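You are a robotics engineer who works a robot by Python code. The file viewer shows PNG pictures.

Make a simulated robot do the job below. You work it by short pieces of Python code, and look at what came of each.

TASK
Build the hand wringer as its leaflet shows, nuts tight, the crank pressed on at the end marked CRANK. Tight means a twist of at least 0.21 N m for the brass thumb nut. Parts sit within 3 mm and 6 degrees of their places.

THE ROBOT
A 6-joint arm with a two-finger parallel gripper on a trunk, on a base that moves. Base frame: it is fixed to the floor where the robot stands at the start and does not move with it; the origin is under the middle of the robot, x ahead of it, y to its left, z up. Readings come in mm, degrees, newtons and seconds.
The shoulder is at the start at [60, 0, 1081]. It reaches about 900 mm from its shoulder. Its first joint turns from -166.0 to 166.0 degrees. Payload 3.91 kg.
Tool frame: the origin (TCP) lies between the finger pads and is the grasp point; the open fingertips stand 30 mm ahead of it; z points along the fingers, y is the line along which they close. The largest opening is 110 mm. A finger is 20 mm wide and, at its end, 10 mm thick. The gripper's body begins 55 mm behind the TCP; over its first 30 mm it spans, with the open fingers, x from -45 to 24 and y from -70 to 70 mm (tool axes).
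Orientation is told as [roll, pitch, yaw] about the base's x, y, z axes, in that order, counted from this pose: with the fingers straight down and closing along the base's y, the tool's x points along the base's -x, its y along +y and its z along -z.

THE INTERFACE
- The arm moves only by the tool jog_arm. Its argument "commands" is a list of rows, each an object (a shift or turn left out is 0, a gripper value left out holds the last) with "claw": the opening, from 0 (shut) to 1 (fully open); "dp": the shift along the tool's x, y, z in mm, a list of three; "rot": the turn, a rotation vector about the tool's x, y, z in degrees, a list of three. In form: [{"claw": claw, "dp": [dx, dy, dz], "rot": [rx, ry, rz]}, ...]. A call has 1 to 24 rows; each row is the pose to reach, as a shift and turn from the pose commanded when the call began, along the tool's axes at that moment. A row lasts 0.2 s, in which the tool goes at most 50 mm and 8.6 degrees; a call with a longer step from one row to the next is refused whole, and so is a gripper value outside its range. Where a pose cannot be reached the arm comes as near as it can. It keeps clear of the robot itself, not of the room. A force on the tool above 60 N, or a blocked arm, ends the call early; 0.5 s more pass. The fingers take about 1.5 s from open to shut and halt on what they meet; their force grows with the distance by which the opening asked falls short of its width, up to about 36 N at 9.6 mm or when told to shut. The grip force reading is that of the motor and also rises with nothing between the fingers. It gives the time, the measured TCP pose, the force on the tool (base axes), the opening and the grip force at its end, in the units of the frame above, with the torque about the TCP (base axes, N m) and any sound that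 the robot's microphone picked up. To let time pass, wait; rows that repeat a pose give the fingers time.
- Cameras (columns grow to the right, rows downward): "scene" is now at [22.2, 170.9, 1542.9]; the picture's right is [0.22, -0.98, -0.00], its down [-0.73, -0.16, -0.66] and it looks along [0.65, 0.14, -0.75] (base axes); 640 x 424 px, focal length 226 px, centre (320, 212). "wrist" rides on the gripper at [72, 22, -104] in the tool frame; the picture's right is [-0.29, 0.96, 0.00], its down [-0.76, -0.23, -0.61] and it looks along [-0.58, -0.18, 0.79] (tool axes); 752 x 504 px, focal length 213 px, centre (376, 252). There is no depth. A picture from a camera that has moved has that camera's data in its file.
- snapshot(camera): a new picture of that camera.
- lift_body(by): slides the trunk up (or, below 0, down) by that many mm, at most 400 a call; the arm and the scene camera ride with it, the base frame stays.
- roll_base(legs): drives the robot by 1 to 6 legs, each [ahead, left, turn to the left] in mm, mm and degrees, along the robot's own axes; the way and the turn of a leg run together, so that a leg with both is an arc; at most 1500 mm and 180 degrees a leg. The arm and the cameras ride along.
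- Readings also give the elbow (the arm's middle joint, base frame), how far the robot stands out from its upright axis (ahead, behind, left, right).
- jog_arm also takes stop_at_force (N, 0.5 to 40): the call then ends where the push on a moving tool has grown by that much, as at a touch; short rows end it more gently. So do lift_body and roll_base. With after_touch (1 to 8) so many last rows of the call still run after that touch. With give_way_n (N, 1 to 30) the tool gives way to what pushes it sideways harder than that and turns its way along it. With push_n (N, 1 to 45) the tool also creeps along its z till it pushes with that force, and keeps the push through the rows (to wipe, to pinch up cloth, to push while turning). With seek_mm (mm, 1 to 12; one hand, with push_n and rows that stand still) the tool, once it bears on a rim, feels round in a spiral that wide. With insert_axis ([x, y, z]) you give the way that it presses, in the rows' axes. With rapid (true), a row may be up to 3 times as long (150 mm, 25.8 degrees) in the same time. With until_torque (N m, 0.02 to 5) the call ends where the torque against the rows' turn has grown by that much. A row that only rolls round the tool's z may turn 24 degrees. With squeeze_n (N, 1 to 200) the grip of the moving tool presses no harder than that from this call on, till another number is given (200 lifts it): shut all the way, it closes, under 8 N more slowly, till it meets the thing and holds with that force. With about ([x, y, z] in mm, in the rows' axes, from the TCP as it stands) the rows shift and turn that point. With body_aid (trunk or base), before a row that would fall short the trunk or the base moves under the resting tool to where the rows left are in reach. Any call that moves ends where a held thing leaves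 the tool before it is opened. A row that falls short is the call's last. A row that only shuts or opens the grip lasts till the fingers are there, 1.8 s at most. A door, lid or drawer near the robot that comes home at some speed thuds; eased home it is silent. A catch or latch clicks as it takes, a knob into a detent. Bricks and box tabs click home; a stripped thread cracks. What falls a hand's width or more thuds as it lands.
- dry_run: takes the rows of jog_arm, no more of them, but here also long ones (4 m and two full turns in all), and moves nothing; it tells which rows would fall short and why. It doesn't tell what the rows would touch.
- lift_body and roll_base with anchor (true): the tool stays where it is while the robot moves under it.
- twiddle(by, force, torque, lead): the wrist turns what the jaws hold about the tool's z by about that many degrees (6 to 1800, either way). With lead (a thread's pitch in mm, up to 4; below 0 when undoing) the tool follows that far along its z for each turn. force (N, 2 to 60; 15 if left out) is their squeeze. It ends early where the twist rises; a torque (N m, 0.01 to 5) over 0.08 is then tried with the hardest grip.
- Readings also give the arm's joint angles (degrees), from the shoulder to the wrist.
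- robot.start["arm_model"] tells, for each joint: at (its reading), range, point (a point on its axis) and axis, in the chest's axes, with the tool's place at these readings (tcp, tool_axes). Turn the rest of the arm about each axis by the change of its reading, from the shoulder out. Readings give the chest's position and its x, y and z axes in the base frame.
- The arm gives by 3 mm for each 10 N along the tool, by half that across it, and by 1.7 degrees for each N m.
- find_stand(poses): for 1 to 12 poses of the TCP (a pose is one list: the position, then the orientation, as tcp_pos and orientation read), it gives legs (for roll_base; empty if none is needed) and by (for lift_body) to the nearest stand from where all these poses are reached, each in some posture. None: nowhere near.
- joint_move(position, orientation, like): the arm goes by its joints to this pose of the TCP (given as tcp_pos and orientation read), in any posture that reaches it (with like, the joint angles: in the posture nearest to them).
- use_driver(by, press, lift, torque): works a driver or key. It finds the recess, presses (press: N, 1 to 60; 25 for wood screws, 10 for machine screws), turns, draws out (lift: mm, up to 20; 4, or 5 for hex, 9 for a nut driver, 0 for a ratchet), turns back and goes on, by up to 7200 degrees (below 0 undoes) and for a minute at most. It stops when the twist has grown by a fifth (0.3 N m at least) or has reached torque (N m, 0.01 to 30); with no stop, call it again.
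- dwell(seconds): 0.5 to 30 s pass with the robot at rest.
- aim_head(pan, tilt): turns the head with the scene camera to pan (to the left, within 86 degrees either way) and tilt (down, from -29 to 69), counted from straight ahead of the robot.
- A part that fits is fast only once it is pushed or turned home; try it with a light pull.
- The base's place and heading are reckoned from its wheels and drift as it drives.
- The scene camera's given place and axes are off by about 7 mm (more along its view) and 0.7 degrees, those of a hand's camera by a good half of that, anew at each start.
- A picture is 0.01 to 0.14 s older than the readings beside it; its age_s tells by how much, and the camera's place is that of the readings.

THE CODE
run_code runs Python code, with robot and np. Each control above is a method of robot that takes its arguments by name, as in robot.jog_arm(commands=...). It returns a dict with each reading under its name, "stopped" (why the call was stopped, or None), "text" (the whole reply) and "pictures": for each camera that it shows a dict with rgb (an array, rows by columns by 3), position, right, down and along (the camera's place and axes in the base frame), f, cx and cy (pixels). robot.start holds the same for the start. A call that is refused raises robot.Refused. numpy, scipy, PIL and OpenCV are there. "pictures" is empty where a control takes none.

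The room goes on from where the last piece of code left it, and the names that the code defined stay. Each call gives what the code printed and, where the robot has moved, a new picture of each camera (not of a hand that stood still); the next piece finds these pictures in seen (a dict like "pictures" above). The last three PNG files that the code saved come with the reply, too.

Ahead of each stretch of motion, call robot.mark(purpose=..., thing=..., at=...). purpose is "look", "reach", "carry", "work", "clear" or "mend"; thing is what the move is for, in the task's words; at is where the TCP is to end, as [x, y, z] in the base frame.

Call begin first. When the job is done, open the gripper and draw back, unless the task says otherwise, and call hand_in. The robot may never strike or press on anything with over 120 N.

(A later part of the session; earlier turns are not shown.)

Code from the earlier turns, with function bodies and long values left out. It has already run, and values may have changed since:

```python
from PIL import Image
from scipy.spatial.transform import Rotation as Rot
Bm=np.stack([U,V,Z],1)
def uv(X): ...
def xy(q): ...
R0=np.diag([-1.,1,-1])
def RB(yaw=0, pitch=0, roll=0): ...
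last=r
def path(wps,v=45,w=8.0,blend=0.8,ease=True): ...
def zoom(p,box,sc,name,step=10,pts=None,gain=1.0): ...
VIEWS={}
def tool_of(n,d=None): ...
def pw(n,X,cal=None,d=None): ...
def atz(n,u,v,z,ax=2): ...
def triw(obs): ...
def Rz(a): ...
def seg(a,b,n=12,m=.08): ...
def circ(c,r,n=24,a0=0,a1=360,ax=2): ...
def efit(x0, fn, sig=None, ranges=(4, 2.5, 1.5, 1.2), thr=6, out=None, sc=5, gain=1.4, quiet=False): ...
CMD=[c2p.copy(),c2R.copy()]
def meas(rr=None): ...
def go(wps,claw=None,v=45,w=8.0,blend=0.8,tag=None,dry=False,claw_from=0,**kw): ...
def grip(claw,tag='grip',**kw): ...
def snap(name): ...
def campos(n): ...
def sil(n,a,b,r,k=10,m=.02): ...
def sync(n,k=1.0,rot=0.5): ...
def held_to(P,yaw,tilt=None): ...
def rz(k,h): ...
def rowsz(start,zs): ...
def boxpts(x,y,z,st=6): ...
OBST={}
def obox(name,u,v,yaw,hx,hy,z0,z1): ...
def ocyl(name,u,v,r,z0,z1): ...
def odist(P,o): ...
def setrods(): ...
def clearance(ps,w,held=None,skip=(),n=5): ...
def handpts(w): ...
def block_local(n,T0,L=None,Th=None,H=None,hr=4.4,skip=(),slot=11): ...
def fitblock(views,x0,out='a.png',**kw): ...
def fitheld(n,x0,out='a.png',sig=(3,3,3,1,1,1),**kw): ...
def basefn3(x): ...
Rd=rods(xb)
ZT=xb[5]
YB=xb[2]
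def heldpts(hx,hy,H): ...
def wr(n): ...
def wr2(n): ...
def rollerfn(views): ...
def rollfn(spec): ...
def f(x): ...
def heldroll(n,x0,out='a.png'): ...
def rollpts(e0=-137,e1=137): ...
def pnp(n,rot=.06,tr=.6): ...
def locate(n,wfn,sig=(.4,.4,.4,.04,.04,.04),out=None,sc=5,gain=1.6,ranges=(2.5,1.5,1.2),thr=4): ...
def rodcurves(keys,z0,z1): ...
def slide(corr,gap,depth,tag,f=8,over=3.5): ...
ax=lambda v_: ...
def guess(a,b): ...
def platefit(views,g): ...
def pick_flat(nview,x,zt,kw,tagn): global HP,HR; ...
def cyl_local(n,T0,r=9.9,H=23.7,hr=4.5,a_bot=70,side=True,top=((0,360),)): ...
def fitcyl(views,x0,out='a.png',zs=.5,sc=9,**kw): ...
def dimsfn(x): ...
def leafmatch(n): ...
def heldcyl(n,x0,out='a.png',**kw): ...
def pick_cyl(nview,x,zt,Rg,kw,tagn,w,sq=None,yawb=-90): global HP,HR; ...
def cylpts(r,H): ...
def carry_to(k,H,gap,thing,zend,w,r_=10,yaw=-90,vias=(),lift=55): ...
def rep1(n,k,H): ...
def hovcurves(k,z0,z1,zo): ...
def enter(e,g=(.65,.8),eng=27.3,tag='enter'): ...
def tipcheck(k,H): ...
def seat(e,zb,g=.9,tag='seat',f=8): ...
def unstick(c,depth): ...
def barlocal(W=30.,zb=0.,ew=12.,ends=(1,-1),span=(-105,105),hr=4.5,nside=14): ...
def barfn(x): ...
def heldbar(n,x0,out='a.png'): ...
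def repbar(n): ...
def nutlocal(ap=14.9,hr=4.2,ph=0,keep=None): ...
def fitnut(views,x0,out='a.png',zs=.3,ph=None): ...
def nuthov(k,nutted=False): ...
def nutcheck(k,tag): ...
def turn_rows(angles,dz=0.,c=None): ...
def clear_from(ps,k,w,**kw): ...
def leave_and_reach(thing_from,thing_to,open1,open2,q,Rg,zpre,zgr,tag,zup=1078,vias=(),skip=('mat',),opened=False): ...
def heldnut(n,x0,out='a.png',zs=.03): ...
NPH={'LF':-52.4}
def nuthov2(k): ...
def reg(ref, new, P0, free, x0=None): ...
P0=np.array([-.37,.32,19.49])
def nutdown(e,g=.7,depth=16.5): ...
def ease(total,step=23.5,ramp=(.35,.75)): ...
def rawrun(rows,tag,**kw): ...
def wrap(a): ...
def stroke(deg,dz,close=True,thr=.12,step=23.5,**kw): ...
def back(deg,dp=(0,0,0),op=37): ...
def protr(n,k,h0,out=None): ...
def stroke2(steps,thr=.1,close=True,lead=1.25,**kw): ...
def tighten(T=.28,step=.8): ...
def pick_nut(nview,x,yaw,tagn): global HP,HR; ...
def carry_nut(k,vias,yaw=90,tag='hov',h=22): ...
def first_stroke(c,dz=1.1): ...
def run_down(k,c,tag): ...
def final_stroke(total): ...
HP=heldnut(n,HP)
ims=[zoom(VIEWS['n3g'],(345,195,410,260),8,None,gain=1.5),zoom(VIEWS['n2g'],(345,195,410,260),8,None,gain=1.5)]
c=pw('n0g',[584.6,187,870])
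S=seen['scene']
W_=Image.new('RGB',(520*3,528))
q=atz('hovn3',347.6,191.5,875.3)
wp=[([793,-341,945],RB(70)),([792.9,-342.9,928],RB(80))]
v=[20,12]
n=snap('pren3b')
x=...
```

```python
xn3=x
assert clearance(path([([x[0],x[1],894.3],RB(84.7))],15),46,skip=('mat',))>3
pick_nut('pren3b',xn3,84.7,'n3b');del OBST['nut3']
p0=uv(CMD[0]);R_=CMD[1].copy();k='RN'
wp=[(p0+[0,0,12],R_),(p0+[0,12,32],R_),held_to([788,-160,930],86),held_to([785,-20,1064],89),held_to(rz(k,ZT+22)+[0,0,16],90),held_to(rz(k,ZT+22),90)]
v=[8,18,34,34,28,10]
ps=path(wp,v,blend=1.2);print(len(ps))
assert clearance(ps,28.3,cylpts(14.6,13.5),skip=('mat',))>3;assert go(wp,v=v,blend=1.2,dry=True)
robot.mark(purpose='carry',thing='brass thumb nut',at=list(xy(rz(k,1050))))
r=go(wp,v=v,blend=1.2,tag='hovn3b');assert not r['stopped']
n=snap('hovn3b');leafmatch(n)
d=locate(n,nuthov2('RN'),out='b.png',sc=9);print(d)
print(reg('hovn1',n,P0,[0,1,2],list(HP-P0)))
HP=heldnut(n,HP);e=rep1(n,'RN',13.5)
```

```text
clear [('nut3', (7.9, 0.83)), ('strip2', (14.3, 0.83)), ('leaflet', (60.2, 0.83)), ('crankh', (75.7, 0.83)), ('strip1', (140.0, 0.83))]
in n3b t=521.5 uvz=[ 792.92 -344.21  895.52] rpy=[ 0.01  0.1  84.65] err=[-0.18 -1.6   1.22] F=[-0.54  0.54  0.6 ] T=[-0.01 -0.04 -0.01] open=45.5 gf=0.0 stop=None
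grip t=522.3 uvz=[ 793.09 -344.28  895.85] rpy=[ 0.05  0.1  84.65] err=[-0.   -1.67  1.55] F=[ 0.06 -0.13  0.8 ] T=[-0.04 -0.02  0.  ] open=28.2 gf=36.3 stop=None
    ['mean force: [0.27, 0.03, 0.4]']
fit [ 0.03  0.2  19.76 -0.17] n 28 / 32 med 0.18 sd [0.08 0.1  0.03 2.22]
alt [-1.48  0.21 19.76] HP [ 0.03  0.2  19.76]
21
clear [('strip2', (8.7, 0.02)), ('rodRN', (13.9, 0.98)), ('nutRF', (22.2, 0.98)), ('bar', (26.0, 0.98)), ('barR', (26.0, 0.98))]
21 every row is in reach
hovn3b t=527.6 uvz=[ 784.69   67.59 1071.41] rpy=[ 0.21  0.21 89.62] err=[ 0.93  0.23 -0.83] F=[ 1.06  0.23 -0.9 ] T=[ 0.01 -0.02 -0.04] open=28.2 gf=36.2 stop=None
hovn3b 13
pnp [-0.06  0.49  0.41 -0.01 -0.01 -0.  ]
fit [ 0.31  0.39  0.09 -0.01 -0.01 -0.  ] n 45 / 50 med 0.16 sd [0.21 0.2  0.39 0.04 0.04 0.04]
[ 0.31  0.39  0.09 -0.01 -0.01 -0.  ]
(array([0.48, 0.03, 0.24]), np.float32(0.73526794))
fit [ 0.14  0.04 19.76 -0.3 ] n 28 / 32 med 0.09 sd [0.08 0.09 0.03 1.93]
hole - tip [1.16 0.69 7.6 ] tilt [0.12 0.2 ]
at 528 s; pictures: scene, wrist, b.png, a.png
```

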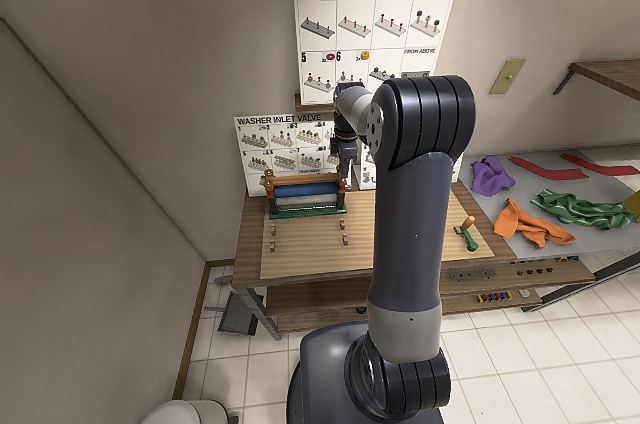

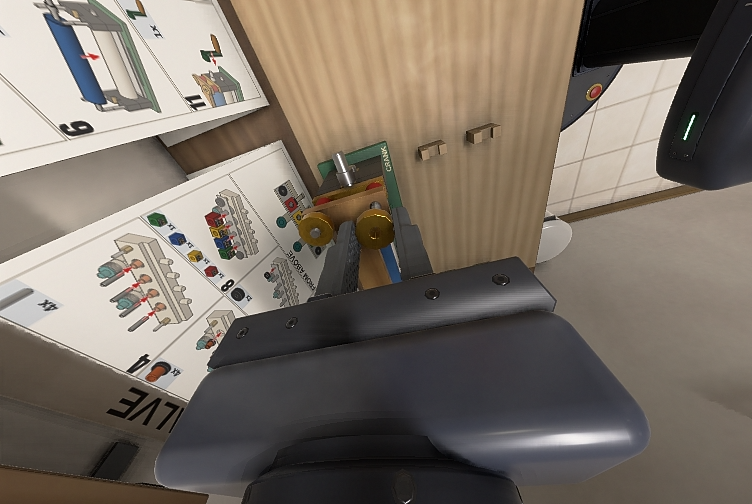

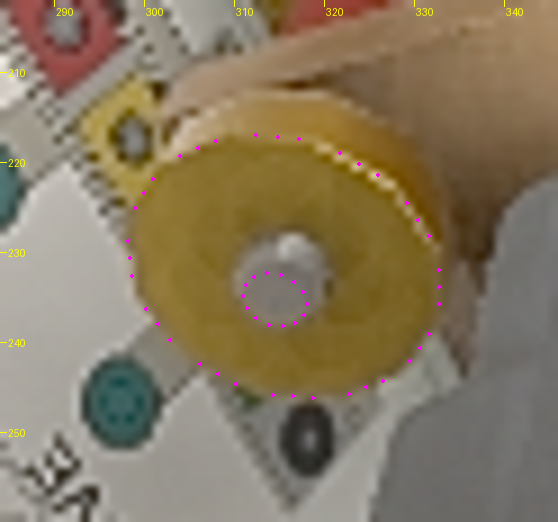

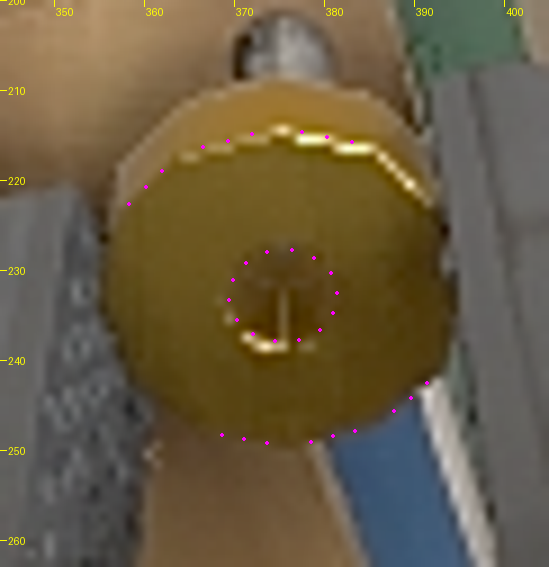

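```python
nutdown(e,g=.7);n=snap('n3touch');zoom(VIEWS[n],(290,190,420,270),7,'a.png',gain=1.5);print(last['joint angles'])
```

```text
nut down t=530.8 uvz=[ 783.48   65.91 1051.47] rpy=[ 0.12  0.21 89.62] err=[ 0.54 -0.97  3.33] F=[0.29 1.82 0.1 ] T=[0.03 0.02 0.01] open=28.2 gf=36.1 stop=stopped in row 13: the force on the tool changed by as much as was asked; the commanded pose now lies on the row's line, as far along as the tool got
    ["stopped in row 13: the force on the tool changed by as much as was asked; the commanded pose now lies on the row's line, as far along as the tool got"]
went 19.9 gap 7.6
[-0.5, 39.0, 0.0, 67.8, -0.2, 73.3, -88.9]
at 531 s; pictures: scene, wrist, a.png
```

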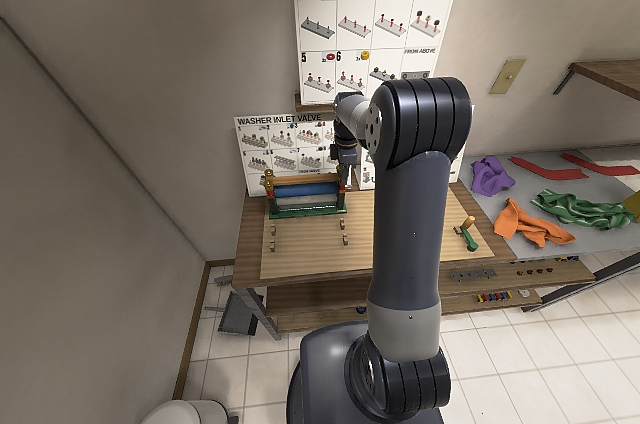

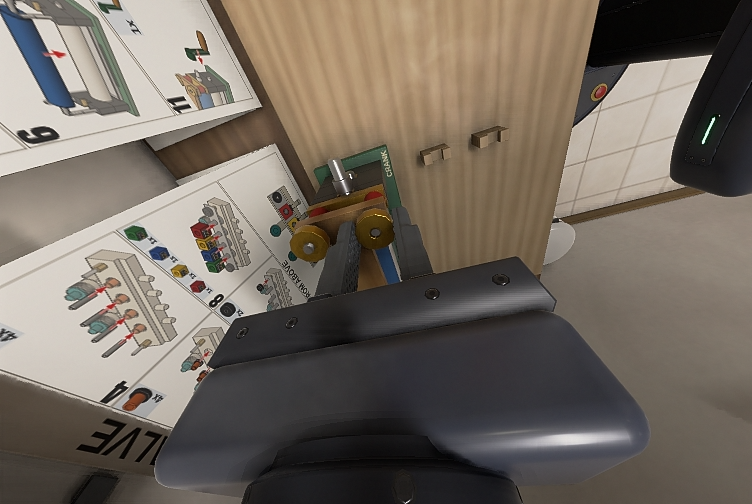

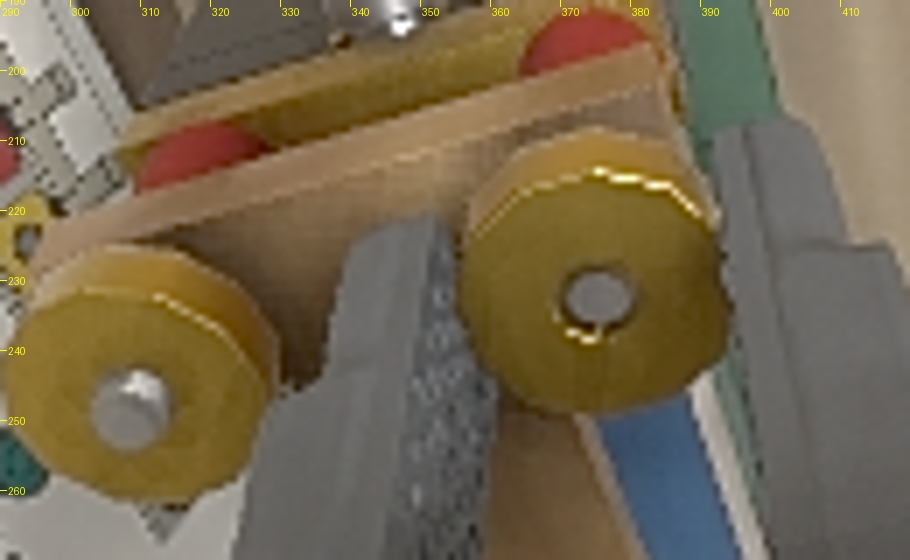

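```python
k='RN';robot.mark(purpose='work',thing='brass thumb nut (right near rod)',at=list(xy(rz(k,1045.5))))
deg=164-last['joint angles'][-1]
rows=[{'rot':[0,0,wrap(a)],'dp':[-.6*min(1,a/30),0,float(.8*min(1,a/40)+.9*a/deg)]} for a in ease(deg,23)]
j=last['joint angles'][-1];r=rawrun(rows,'stroke1',until_torque=.15);TURN=r['joint angles'][-1]-j;assert not r['stopped']
dz=float(np.clip(uv(meas()[0])[2]-1049.6,-1,5))
back(330,dp=(0,0,dz));protr(snap('n3s1'),k,1,'a.png');print(TURN)
```

```text
stroke1 t=533.7 uvz=[ 784.11   67.14 1050.02] rpy=[   0.1    -0.07 -163.04] err=[0.63 0.63 0.25] F=[-0.32 -1.91  2.1 ] T=[0.01 0.17 0.01] open=28.2 gf=35.7 stop=None
    j7 163.7 [0.0, -330.0]
back t=537.8 uvz=[ 784.51   68.06 1048.4 ] rpy=[  0.32  -0.03 167.34] err=[ 1.03  1.56 -0.95] F=[0.61 0.19 1.2 ] T=[-0.    0.04 -0.02] open=37.1 gf=0.1 stop=None
    j7 -166.4 [330.0, 0.0]
n3s1 tip in tool [-0.09  0.6 ] 17.9 protr 0.91
252.6
at 538 s; pictures: scene, wrist, a.png
```

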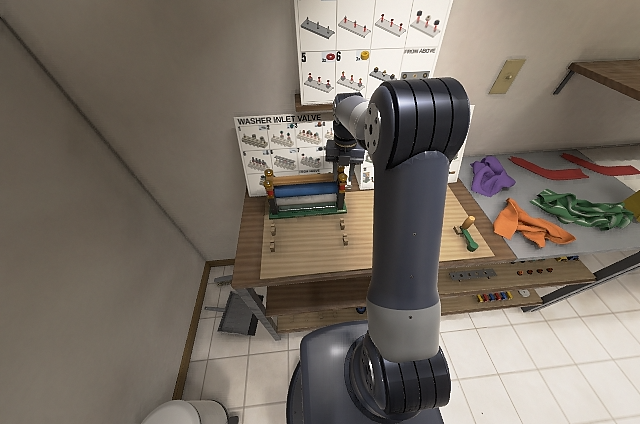

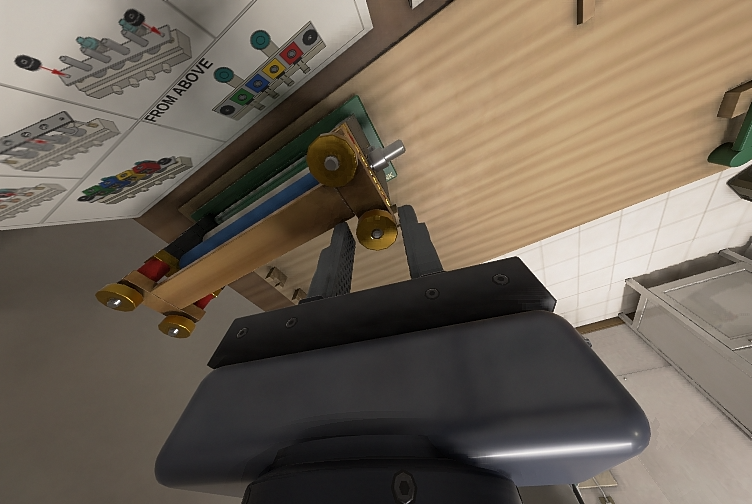

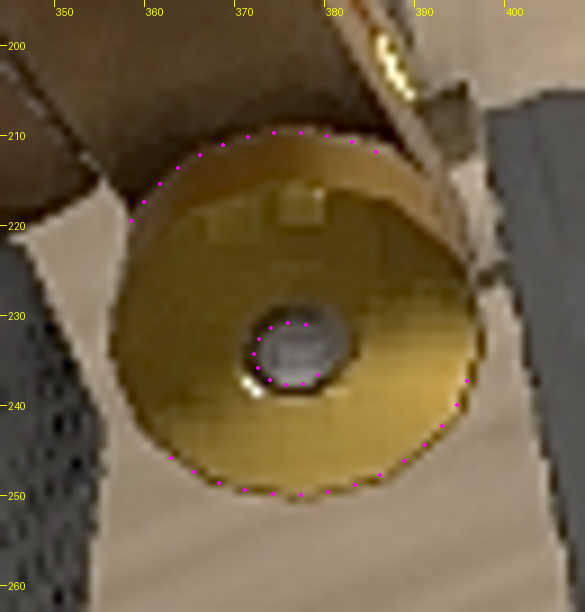

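```python
for i in range(3):
    TURN+=stroke(330,1.1,squeeze_n=14);assert not last['stopped'] and np.linalg.norm(last['force'])<8
    back(330 if i<2 else 300,dp=(0,0,-.3));protr(snap('n3s%d'%(i+2)),k,TURN/288+.2,'a.png');print('turned',TURN)
```

```text
stroke t=542.2 uvz=[ 782.88   67.41 1048.39] rpy=[   0.1    -0.13 -162.84] err=[-0.6   0.91  0.14] F=[-0.04  0.45 -0.8 ] T=[ 0.   -0.04  0.02] open=29.0 gf=12.0 stop=None
    j7 163.5 [0.0, -330.0]
back t=546.2 uvz=[ 782.72   67.69 1049.46] rpy=[  0.27   0.01 167.12] err=[-0.76  1.19  0.91] F=[0.57 0.63 0.  ] T=[ 0.03 -0.    0.02] open=36.5 gf=0.0 stop=None
    j7 -166.3 [330.0, 0.0]
n3s2 tip in tool [0.2 0.4] 18.6 protr 1.79
turned 582.5
stroke t=550.7 uvz=[ 783.46   67.31 1046.67] rpy=[   0.17    0.06 -163.24] err=[-0.02  0.81 -0.78] F=[3.47 1.43 2.4 ] T=[ 0.05 -0.01  0.06] open=28.7 gf=13.1 stop=None
    j7 163.9 [0.0, -330.0]
back t=555.1 uvz=[ 783.2    67.46 1047.43] rpy=[  0.11  -0.05 166.96] err=[-0.28  0.96 -0.32] F=[-0.69  0.16 -0.7 ] T=[ 0.02 -0.03  0.03] open=36.7 gf=0.1 stop=None
    j7 -166.2 [330.0, 0.0]
n3s3 tip in tool [0.52 0.09] 16.6 protr 2.74
turned 912.7
stroke t=559.6 uvz=[ 783.33   67.06 1046.37] rpy=[   0.14   -0.09 -163.08] err=[-0.14  0.56 -0.28] F=[ 0.2  -2.23  2.  ] T=[ 0.01 -0.02  0.03] open=28.6 gf=12.7 stop=None
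    j7 163.8 [0.0, -330.0]
back t=563.5 uvz=[ 784.84   67.18 1046.8 ] rpy=[  0.11   0.03 137.06] err=[ 1.36  0.68 -0.15] F=[ 0.06 -0.13 -0.6 ] T=[-0.02 -0.01  0.03] open=36.6 gf=0.0 stop=None
    j7 -136.4 [300.0, -30.0]
n3s4 tip in tool [-0.53  0.54] 16.2 protr 3.86
turned 1242.7
at 564 s; pictures: scene, wrist, a.png
```

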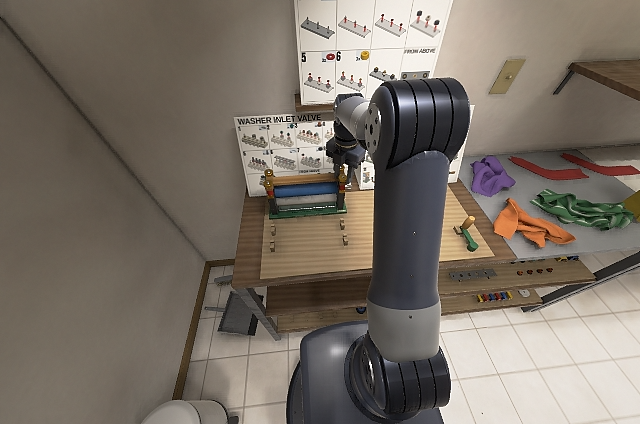

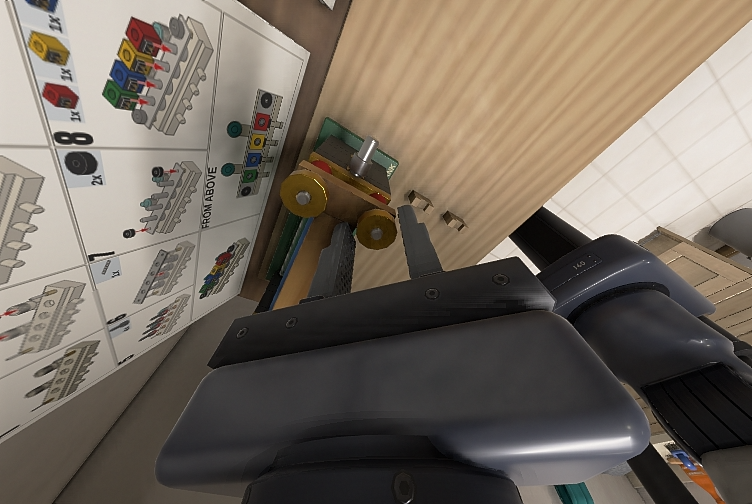

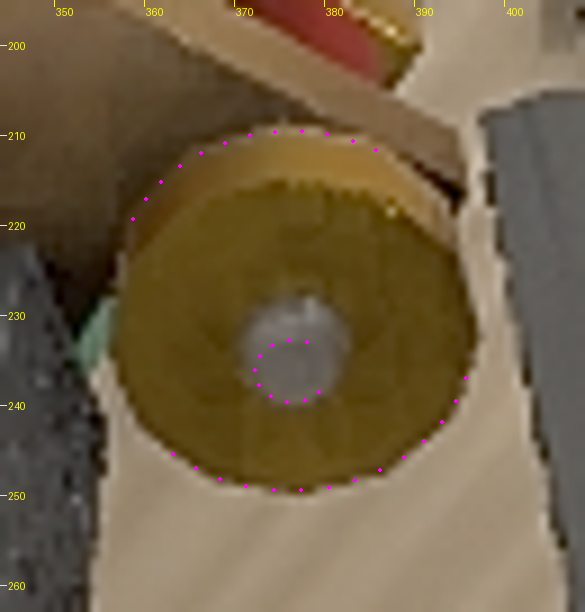

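```python
def final_stroke(total,thr=.42):
    tail=[12,10,8,7,6,6,5,5,5,4,4,3,2]
    head=list(np.diff(np.r_[0,np.cumsum([8,18]+[(total-sum(tail)-26)/6]*6)]))
    assert max(head)<24
    return stroke2(head+tail,thr=thr,squeeze_n=200)
TURN+=final_stroke(1467-TURN);print(TURN)
```

```text
stroke t=569.4 uvz=[ 783.41   66.96 1046.51] rpy=[ -0.22  -0.06 -86.46] err=[-0.07  0.47  0.34] F=[0.67 0.06 2.9 ] T=[-0.   -0.03  0.38] open=28.3 gf=36.2 stop=None
    j7 87.1 [80.0, -260.0]
1466.2
at 569 s; pictures: scene, wrist
```

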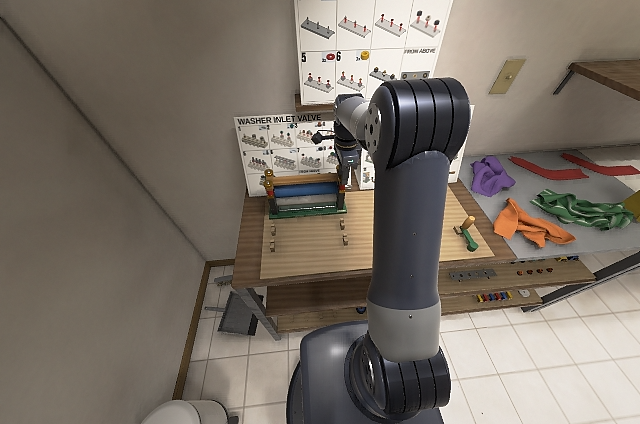

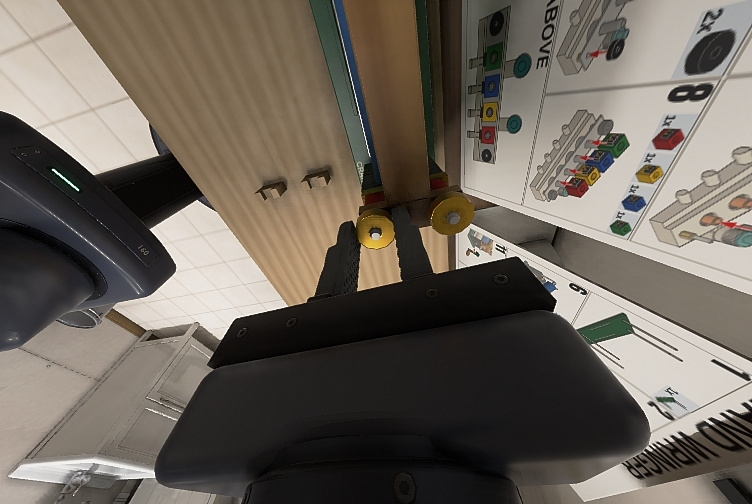

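```python
ocyl('nutRN',*Rd['RN'][:2],14.6,1012,1026);NPH['RN']=-86.5
a=zoom(VIEWS['pren3b'],(530,10,752,175),4.5,None,gain=1.3)
b=zoom(VIEWS['pren0'],(0,255,150,395),4,None,gain=1.3)
c=zoom(VIEWS['n0g'],(0,280,130,420),4,None,gain=1.3)
W_=Image.new('RGB',(1130,743+560));W_.paste(a,(0,0));W_.paste(b,(0,743));W_.paste(c,(605,743));W_.save('a.png')
a=zoom(VIEWS['pren2'],(530,215,670,345),5,None,gain=1.3)
b=zoom(VIEWS['n2g'],(540,230,680,360),5,None,gain=1.3)
W_=Image.new('RGB',(1400,650));W_.paste(a,(0,0));W_.paste(b,(700,0));W_.save('b.png')
a=zoom(VIEWS['n2touch'],(220,10,310,110),7,None,gain=1).rotate(100,expand=True)
b=zoom(VIEWS['pren3b'],(120,160,310,330),4.5,None,gain=1).rotate(180)
W_=Image.new('RGB',(a.width+b.width,max(a.height,b.height)));W_.paste(a,(0,0));W_.paste(b,(a.width,0));W_.save('c.png')
```

```text
at 569 s; pictures: a.png, b.png, c.png
```

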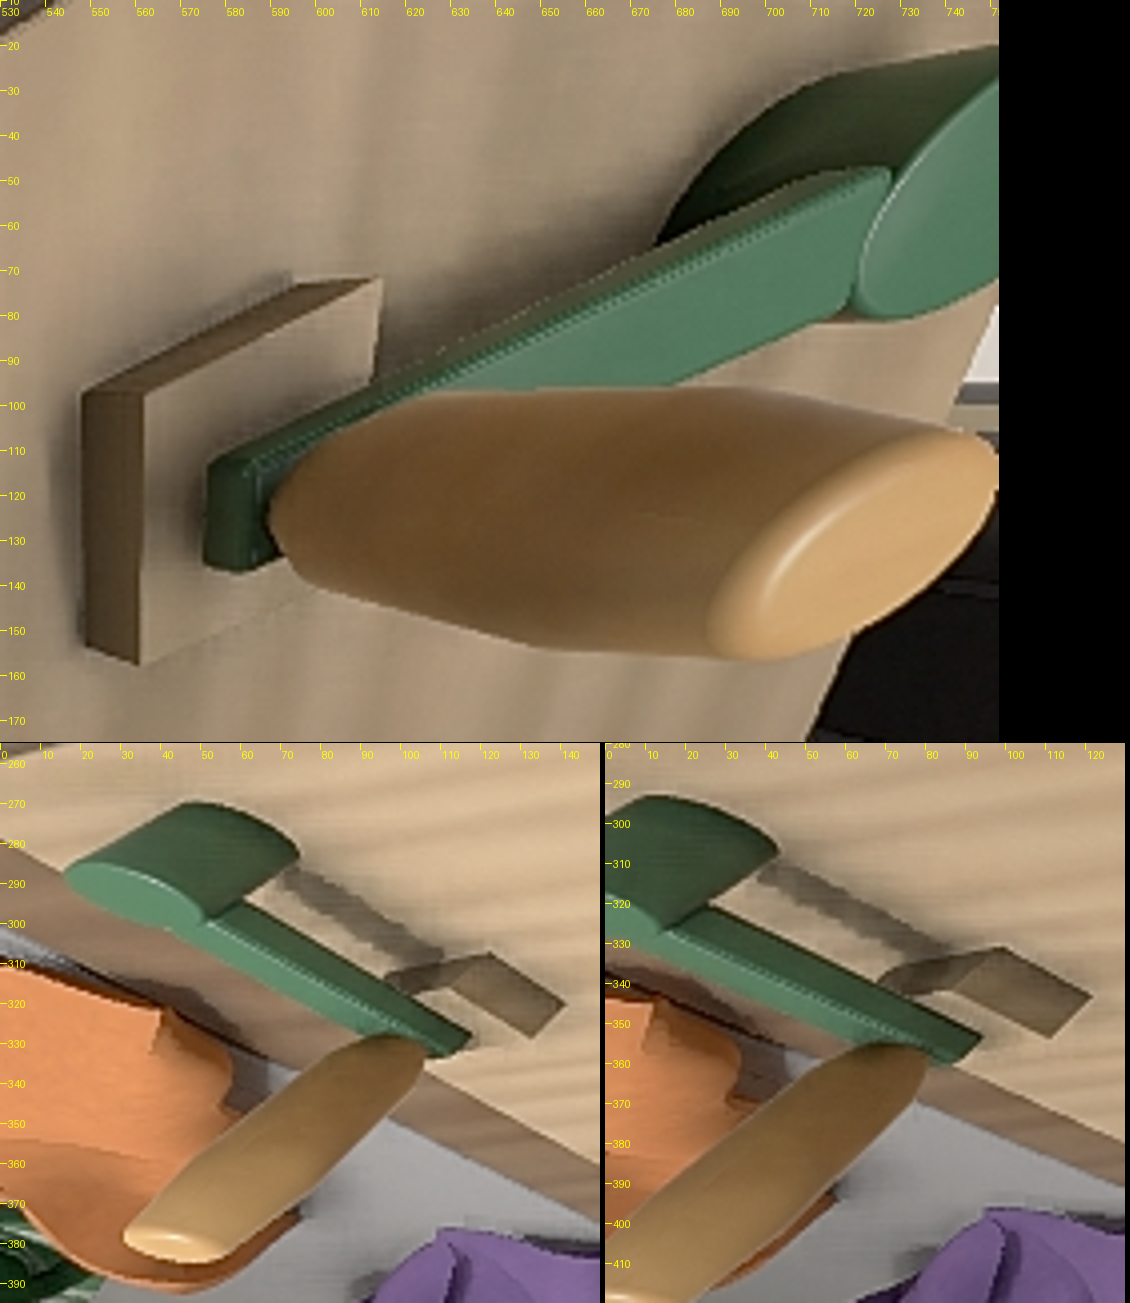

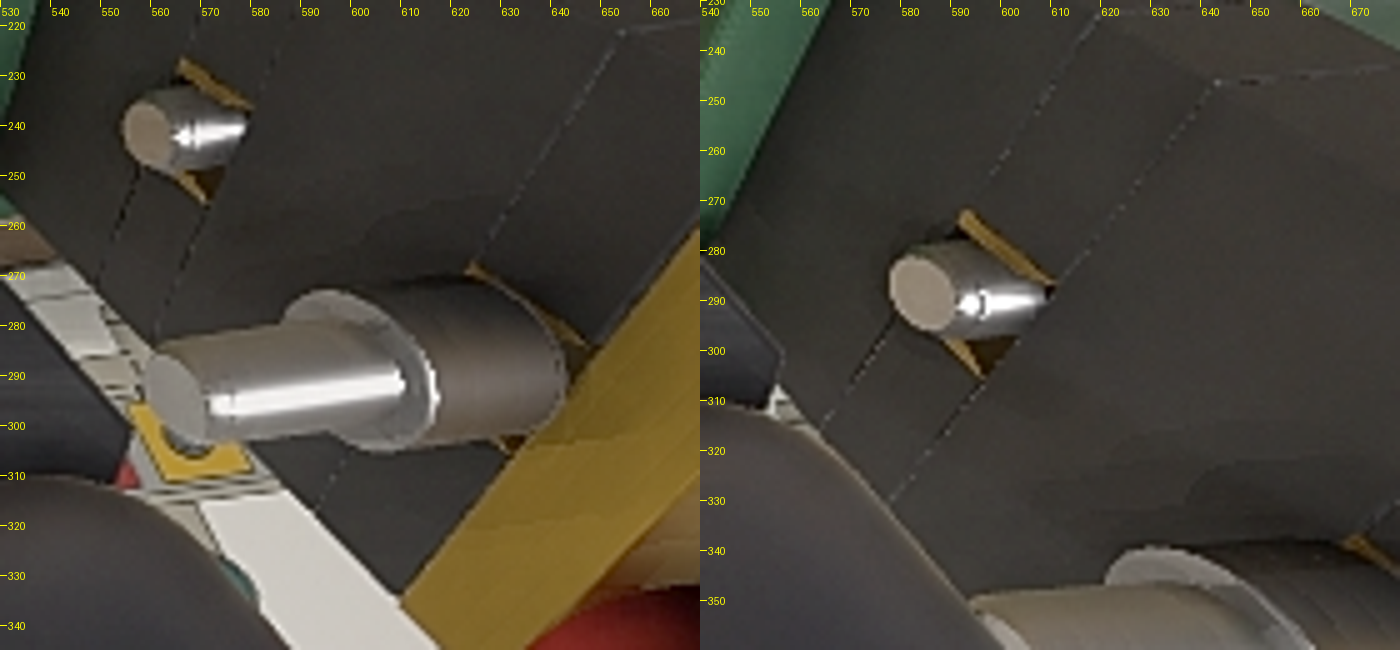

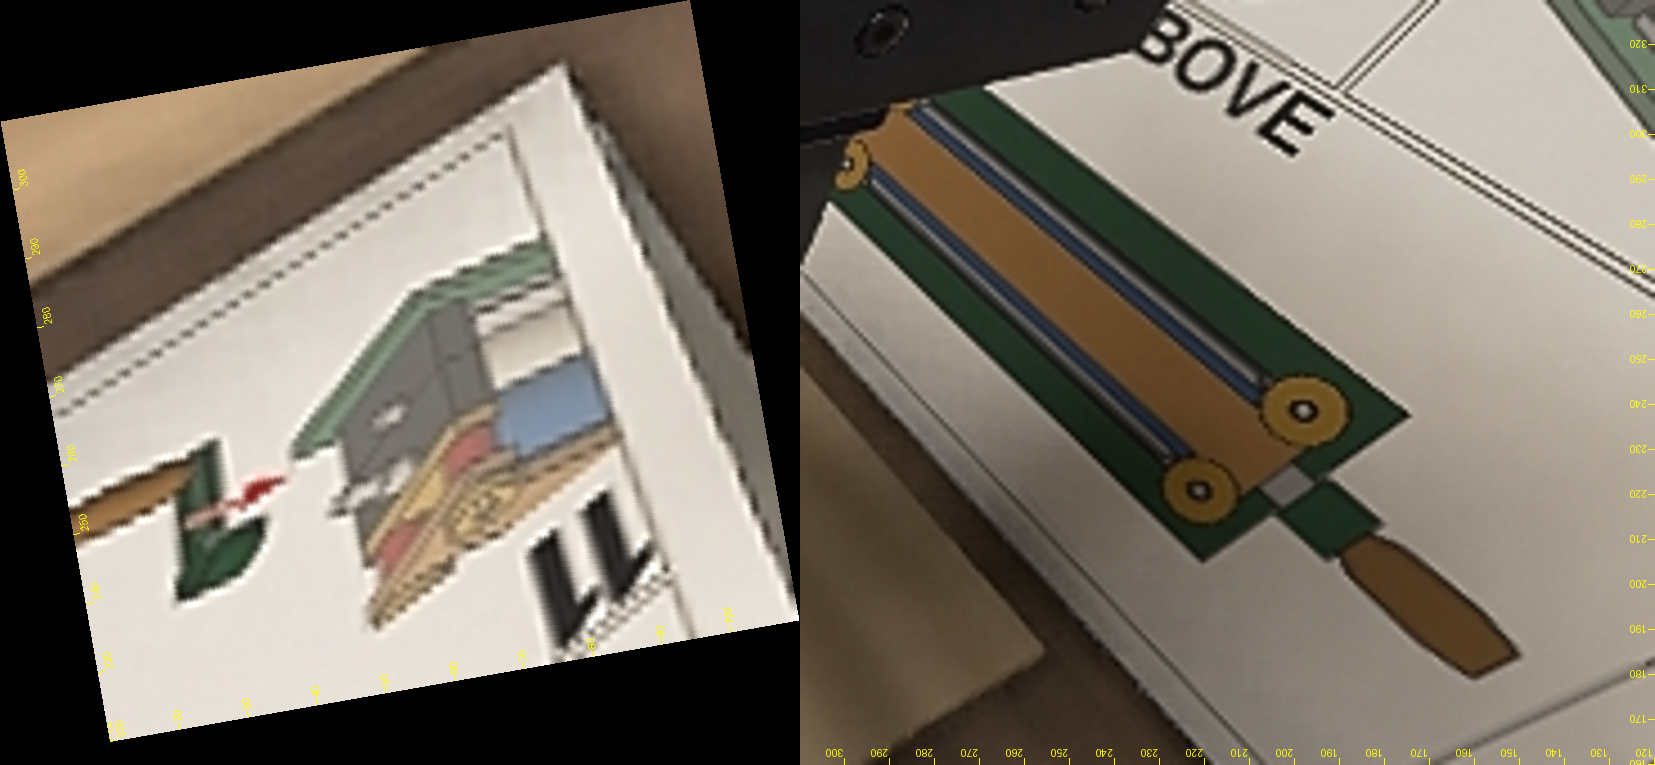

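```python
for m in('n2touch','n3touch','n3s1','n3s4','n2s4'):
    leafmatch(m);VIEWS[m]['d']=pnp(m);print(VIEWS[m]['d'])
def pinc(m,x):
    u,z,ve,vc,r,rc=x[:6];cs=sil(m,(u,ve+2,z),(u,vc-5,z),r,8)+sil(m,(u,vc+1.5,z),(u,vc+8,z),rc,5)
    cs+=[circ((u,ve,z),r-1.2,14,ax=1)]
    c=campos(m)-[u,vc,z];a=np.degrees(np.arctan2(c[0],c[2]))
    cs+=[circ((u,vc,z),rc,10,a-80,a+80,ax=1)]
    return cs
PV=['pren2','hovn2','hovn3b','n2touch','n3touch','n3s1','n3s4']
xp=efit([810.4,957.7,25.5,42.5,6,8.75],lambda x:[(m,pinc(m,x)) for m in PV],sig=[2,2,3,3,1,1],out='a.png',sc=7,ranges=(2.5,1.5,1.2,1.2))
def hubc(m,x):
    u,v,zt,r=x[:4];cs=sil(m,(u,v,864),(u,v,zt-2),r,8);c=campos(m)-[u,v,zt];a=np.degrees(np.arctan2(c[1],c[0]))
    return cs+[circ((u,v,zt),r-.3,10,a+100,a+260),circ((u,v,861.9),r,10,a-70,a+70)]
xh=efit([567.5,-338.4,883.7,13.5],lambda x:[(m,hubc(m,x)) for m in('pren3b','pren0','n0g')],sig=[5,5,3,2],out='b.png',sc=5,ranges=(5,3,2,1.2))
```

```text
n2touch 9
[-0.2  -0.22 -0.08  0.01  0.01 -0.04]
n3touch 10
[-0.4   1.73 -0.38  0.02  0.01 -0.01]
n3s1 7
[-0.8   0.15  0.5  -0.01  0.01  0.02]
n3s4 13
[-0.67  0.77 -0.11  0.03 -0.01 -0.01]
n2s4 14
[ 0.23  0.38 -0.28 -0.04  0.01  0.  ]
fit [809.19 956.96  24.74  43.05   6.     9.05] n 332 / 350 med 0.26 sd [0.03 0.05 0.05 0.06 0.03 0.04]
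fit [ 568.95 -339.15  884.04   12.95] n 73 / 108 med 0.21 sd [0.07 0.05 0.09 0.04]
at 569 s; pictures: b.png
```

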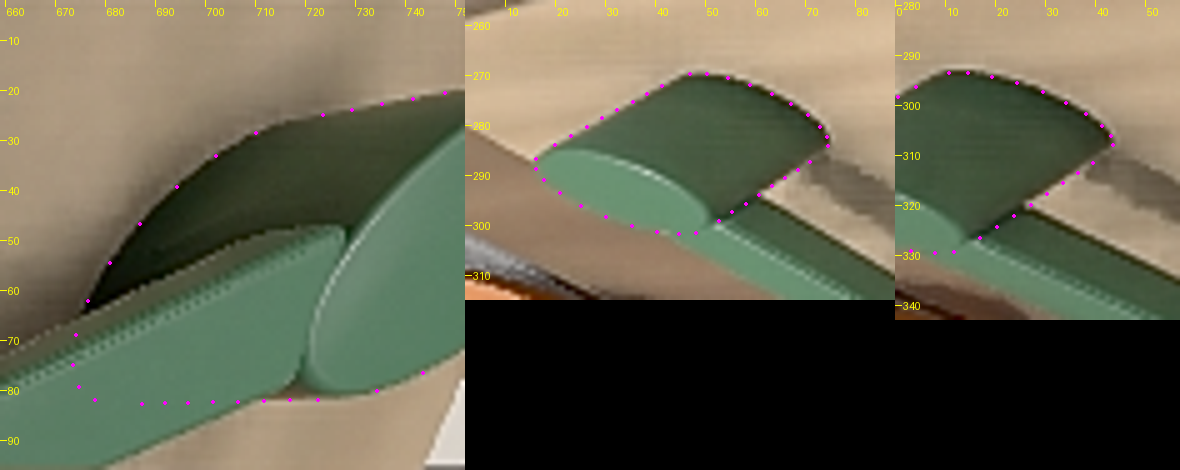

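```python
for m in PV:
    print(m,end=' ');efit(xp,lambda x:[(m,pinc(m,x))],sig=[2,.3,1,1,.05,.05],ranges=(1.5,1.2),quiet=False)
def crankc(m,x,h=xh):
    a,L,zt,rt,w=x;T=lambda P:np.array(P,float)@Rz(a).T+[h[0],h[1],0]
    cs=[T(circ((L,0,zt),rt,16))]
    s=np.sign((campos(m)-[h[0],h[1],0])@Rz(a)[:,1])
    cs+=[T(seg((16,s*w,876),(55,s*w,876),8)),T(seg((16,-s*w,883.7),(40,-s*w,883.7),8))]
    return cs
hq=triw([('pren3b',723,130),('pren0',44,379.5)]);print(hq)
xc=efit([-1,68,hq[2],7.5,6],lambda x:[(m,crankc(m,x)) for m in('pren3b','pren0')],sig=[5,5,5,2,2],out='a.png',sc=4,ranges=(5,3,2,1.2))
RP=Bm@np.array([[0,0,1.],[1,0,0],[0,1,0]]).T   # tool x up, y=+u, z=+v
print(np.linalg.det(RP),Rot.from_matrix(RP@R0.T).as_euler('xyz',degrees=True))
print(robot.start['arm_model'])
```

```text
pren2 fit [809.12 956.93  24.66  43.2    6.01   9.03] n 46 / 50 med 0.16 sd [0.34 0.24 0.28 0.34 0.03 0.04]
hovn2 fit [809.67 956.97  25.05  43.16   6.02   9.05] n 47 / 50 med 0.19 sd [0.07 0.3  0.15 0.18 0.05 0.05]
hovn3b fit [809.68 956.98  25.52  43.11   6.04   9.04] n 49 / 50 med 0.15 sd [0.1  0.3  0.12 0.18 0.06 0.05]
n2touch fit [809.08 956.96  24.65  43.13   6.01   9.05] n 47 / 50 med 0.08 sd [0.06 0.3  0.11 0.15 0.04 0.04]
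n3touch fit [809.3  956.98  25.24  43.15   6.06   9.04] n 50 / 50 med 0.21 sd [0.1  0.3  0.19 0.17 0.06 0.05]
n3s1 fit [808.85 956.88  24.58  42.5    5.97   9.02] n 48 / 50 med 0.18 sd [0.09 0.31 0.09 0.19 0.05 0.06]
n3s4 fit [809.17 956.96  25.35  43.     5.96   9.06] n 49 / 50 med 0.2 sd [0.06 0.3  0.18 0.17 0.05 0.05]
[ 636.18 -339.81  939.33]
fit [ -0.24  67.52 940.94   7.97   7.6 ] n 55 / 64 med 0.18 sd [0.08 0.15 0.1  0.07 0.06]
1.0 [68.5 90.   0. ]
{'at': [36.21, 16.32, 0.0, 77.84, -0.01, 85.84, -36.2], 'range': [[-164.0, 164.0], [-84.0, 118.0], [0.0, 0.0], [2.0, 152.0], [-164.0, 164.0], [-115.0, 115.0], [-172.0, 172.0]], 'point': [[59.7, 0.0, -165.4], [59.6, 0.0, 0.2], [84.4, -18.1, 105.0], [118.8, -43.4, 358.0], [203.6, -105.5, 320.3], [387.5, -240.1, 303.7], [387.5, -240.1, 233.7]], 'axis': [[0.0003, 0.0, -1.0], [0.5907, 0.8069, 0.0002], [0.0, 0.0, 0.0], [0.5907, 0.8069, 0.0002], [0.8048, -0.5891, -0.0723], [0.5907, 0.8069, 0.0001], [0.0003, -0.0001, -1.0]], 'slides': [False, False, False, False, False, False, False], 'tcp': [387.6, -240.1, 98.7], 'tool_axes': [[-1.0, 0.0, -0.0003], [0.0, 1.0, -0.0001], [0.0003, -0.0001, -1.0]]}
at 569 s; pictures: a.png
```

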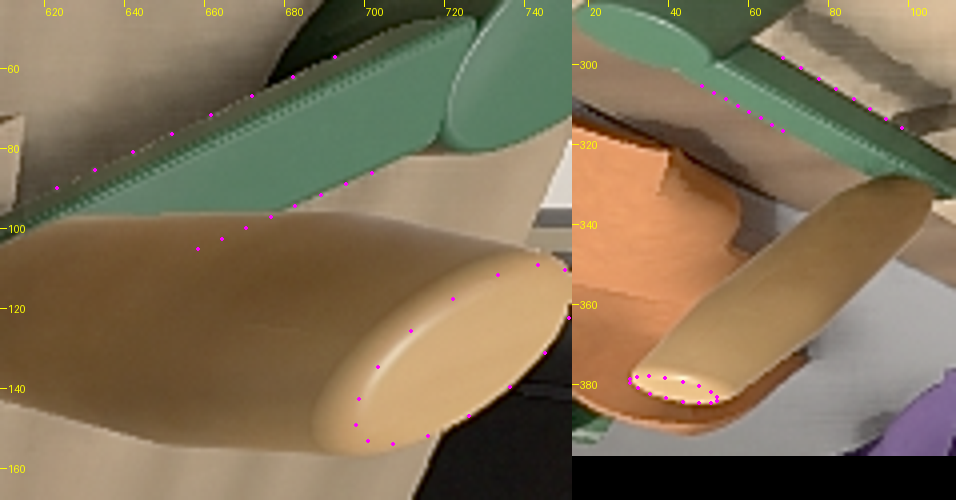

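```python
ocyl('hub',xh[0],xh[1],13,860,884);ocyl('crankh',636.4,-339.5,12,860,941.5);obox('crankarm',606,-339.3,0,40,8,860,884)
n=leave_and_reach('brass thumb nut (right near rod)','crank',40,46,xh,RB(-.3),932,895,'prec',zup=1085,vias=[([730,-30,1072],RB(-65))])
def hubtop(m,x):
    u,v,zt,r=x[:4];cs=sil(m,(u,v,864),(u,v,zt-2),r,6);c=campos(m)-[u,v,zt];a=np.degrees(np.arctan2(c[1],c[0]))
    return cs+[circ((u,v,zt),r-.3,8,a+90,a+138),circ((u,v,zt),r-.3,8,a+222,a+270),circ((u,v,861.9),r,12,a-70,a+70)]
xh2=efit(xh,lambda x:[(n,hubtop(n,x))],sig=[3,3,.1,.1],out='a.png',sc=9,ranges=(3,2,1.2))
```

```text
clear [('nutRN', (5.2, 0.0)), ('nutRF', (9.5, 0.0)), ('bar', (12.3, 0.0)), ('barR', (12.3, 0.0))]
clear [('hub', (20.6, 0.97)), ('crankarm', (23.3, 0.97)), ('crankh', (39.6, 0.74))]
16 every row is in reach
open t=570.0 uvz=[ 782.69   67.2  1045.79] rpy=[ -0.17  -0.11 -87.39] err=[-0.78  0.7  -0.38] F=[-0.96 -0.8  -0.4 ] T=[-0.   -0.03 -0.01] open=40.1 gf=0.1 stop=None
    ['mean force: [0.06, 0.45, 0.93]']
prec t=574.3 uvz=[ 571.43 -339.6   930.25] rpy=[ 0.26 -0.08 -0.26] err=[ 2.48 -0.45 -1.75] F=[-0.59 -0.95 -0.3 ] T=[ 0.01 -0.01  0.  ] open=46.3 gf=0.0 stop=None
prec 3
fit [ 568.23 -339.68  884.04   13.08] n 38 / 40 med 0.09 sd [0.1  0.06 0.1  0.05]
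at 574 s; pictures: scene, wrist, a.png
```

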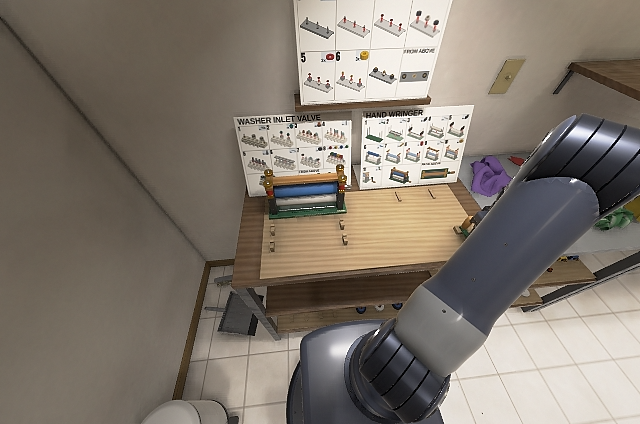

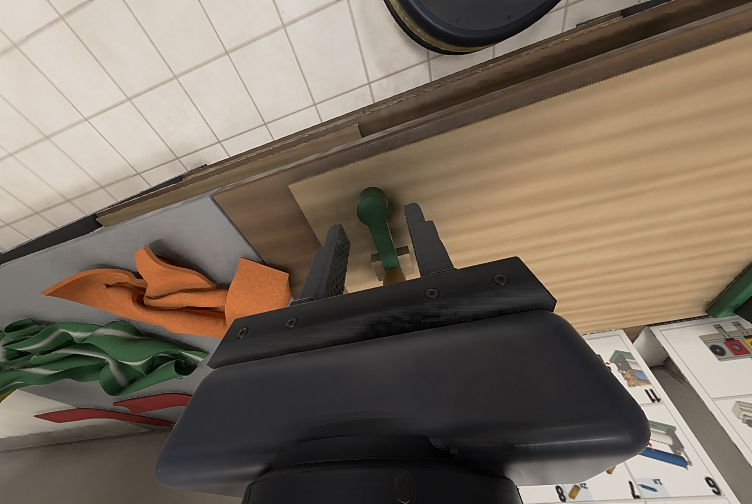

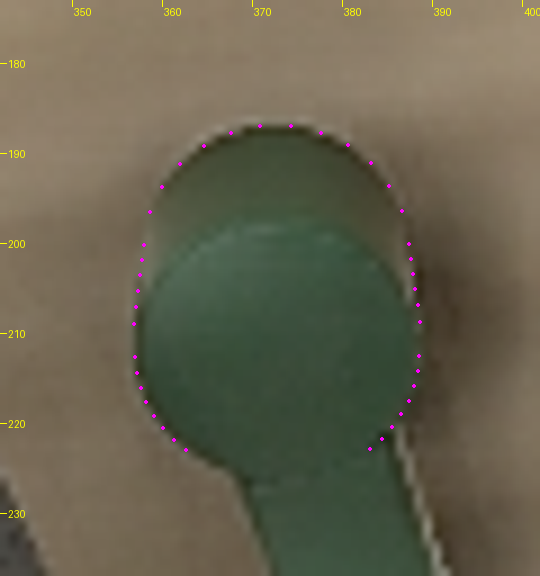

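```python
print(np.abs(RB(-90,90)-RP).max())
def crankpts(hp):
    # tool frame; hp = hub's back centre
    P=[circ((0,0,z),13,16) for z in(0,7,14,22)]+[boxpts((-76,-10),(-8,8),(0,8),4)]+[circ((-67.5,0,-z),11.5,12) for z in np.linspace(0,57,7)]
    return np.vstack(P)+hp
CP=crankpts(np.array([0,0,11.5]))
g=np.array([xh2[0],xh2[1],895]);PRE=np.array([809.3,-18.5,957])
RF_=RB(-90+YB,90)
def crankway(g): return [(g+[0,0,30],RB(-.3)),(g+[25,22,75],RB(-10,2)),([715,-185,995],RB(-62,38)),([803,-62,968],RB(-88,82)),(PRE+[0,-14,0],RF_),(PRE,RF_)]
vC=[14,25,32,32,20,10]
wp=[(g,RB(-.3))]+crankway(g)
go(wp,v=[15]+vC,w=7,dry=True)
go(wp+[(PRE+[0,32,0],RF_)],v=[15]+vC+[10],w=7,dry=True)
go(wp+[(PRE+[0,-30,0],RF_)],v=[15]+vC+[10],w=7,dry=True)
clearance(path(wp,[15]+vC,7),26,CP,skip=('hub','crankh','crankarm'),n=7)
clearance(path(wp[:1],15),46,n=4)
```

```text
2.220446049250313e-16
28 every row is in reach
31 every row is in reach
31 every row is in reach
clear [('mat', (7.2, 0.08)), ('pin', (10.0, 0.98)), ('leaflet', (33.4, 0.98)), ('strip1', (42.0, 0.96)), ('upR', (42.2, 0.98)), ('base', (43.4, 0.98)), ('sRN', (45.9, 0.98))]
clear [('mat', (3.5, 0.83)), ('hub', (9.5, 0.83)), ('crankh', (14.0, 0.83)), ('crankarm', (14.6, 0.83))]
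at 574 s; pictures: scene, wrist
```

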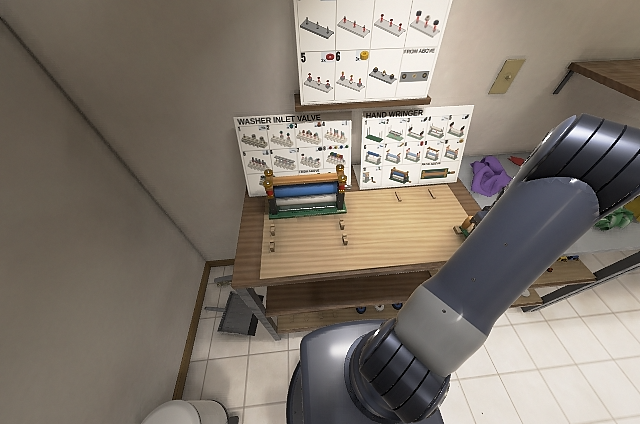

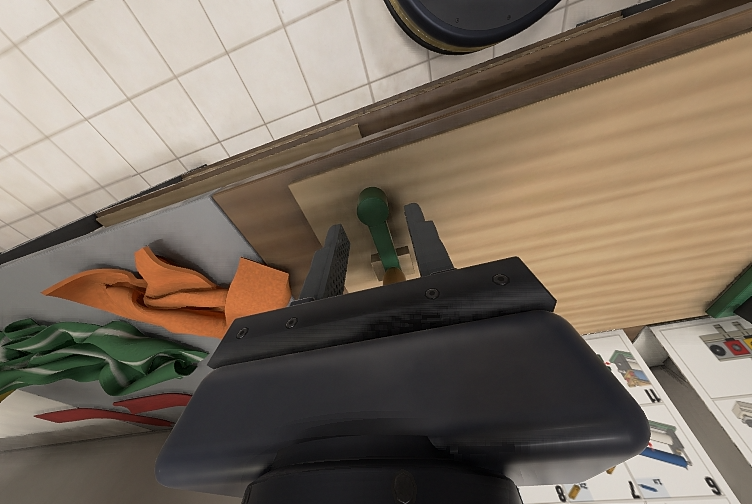

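```python
sync('prec',.8,.6)
r=go([(g,RB(-.3))],v=15,blend=.7,tag='in crank');r=grip(0,squeeze_n=200);n=snap('crg')
p,R=tool_of(n);alt=(np.array([xh2[0],xh2[1],884.0])-p)@R;print('alt',alt,'axis',np.degrees((R.T@[0,0,-1])[:2]))
def heldhub(n,x0,out='a.png',zs=.05,ts=.3):
    def fn(x):
        T=lambda P:np.array(P,float)@Rot.from_rotvec([0,x[3],x[4]],degrees=True).as_matrix().T+x[:3]
        return [(n+'@T',[T(circ((0,0,22.1),13.05,12,-35,65)),T(circ((0,0,0),12.8,4,128,140)),T(circ((0,0,0),12.8,4,220,232)),T(seg((-16,-7.5,.5),(-50,-7.5,.5),10)),T(seg((-16,7.5,8),(-50,7.5,8),10))])]
    return efit(x0,fn,sig=[2,.3,zs,ts,2],out=out,sc=9,ranges=(2,1.3,1.2),thr=4)
HC=heldhub(n,[alt[0],.1,alt[2],0,0])
```

```text
in crank t=575.5 uvz=[ 568.32 -340.01  893.91] rpy=[ 0.32 -0.03 -0.25] err=[ 0.09 -0.32 -1.09] F=[-0.32  0.56 -0.1 ] T=[ 0.01 -0.01 -0.01] open=46.3 gf=0.1 stop=None
grip t=576.3 uvz=[ 568.41 -339.91  894.05] rpy=[-0.09  0.02 -0.13] err=[ 0.19 -0.23 -0.95] F=[ 0.46  0.36 -0.1 ] T=[0.04 0.01 0.02] open=25.6 gf=36.3 stop=None
    ['mean force: [0.34, 0.55, 0.03]']
alt [ 0.17  0.73 10.24] axis [-0.03  0.12]
fit [-0.08  0.2  10.25  0.1   1.34] n 38 / 40 med 0.14 sd [0.12 0.11 0.05 0.31 0.25]
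at 576 s; pictures: scene, wrist, a.png
```

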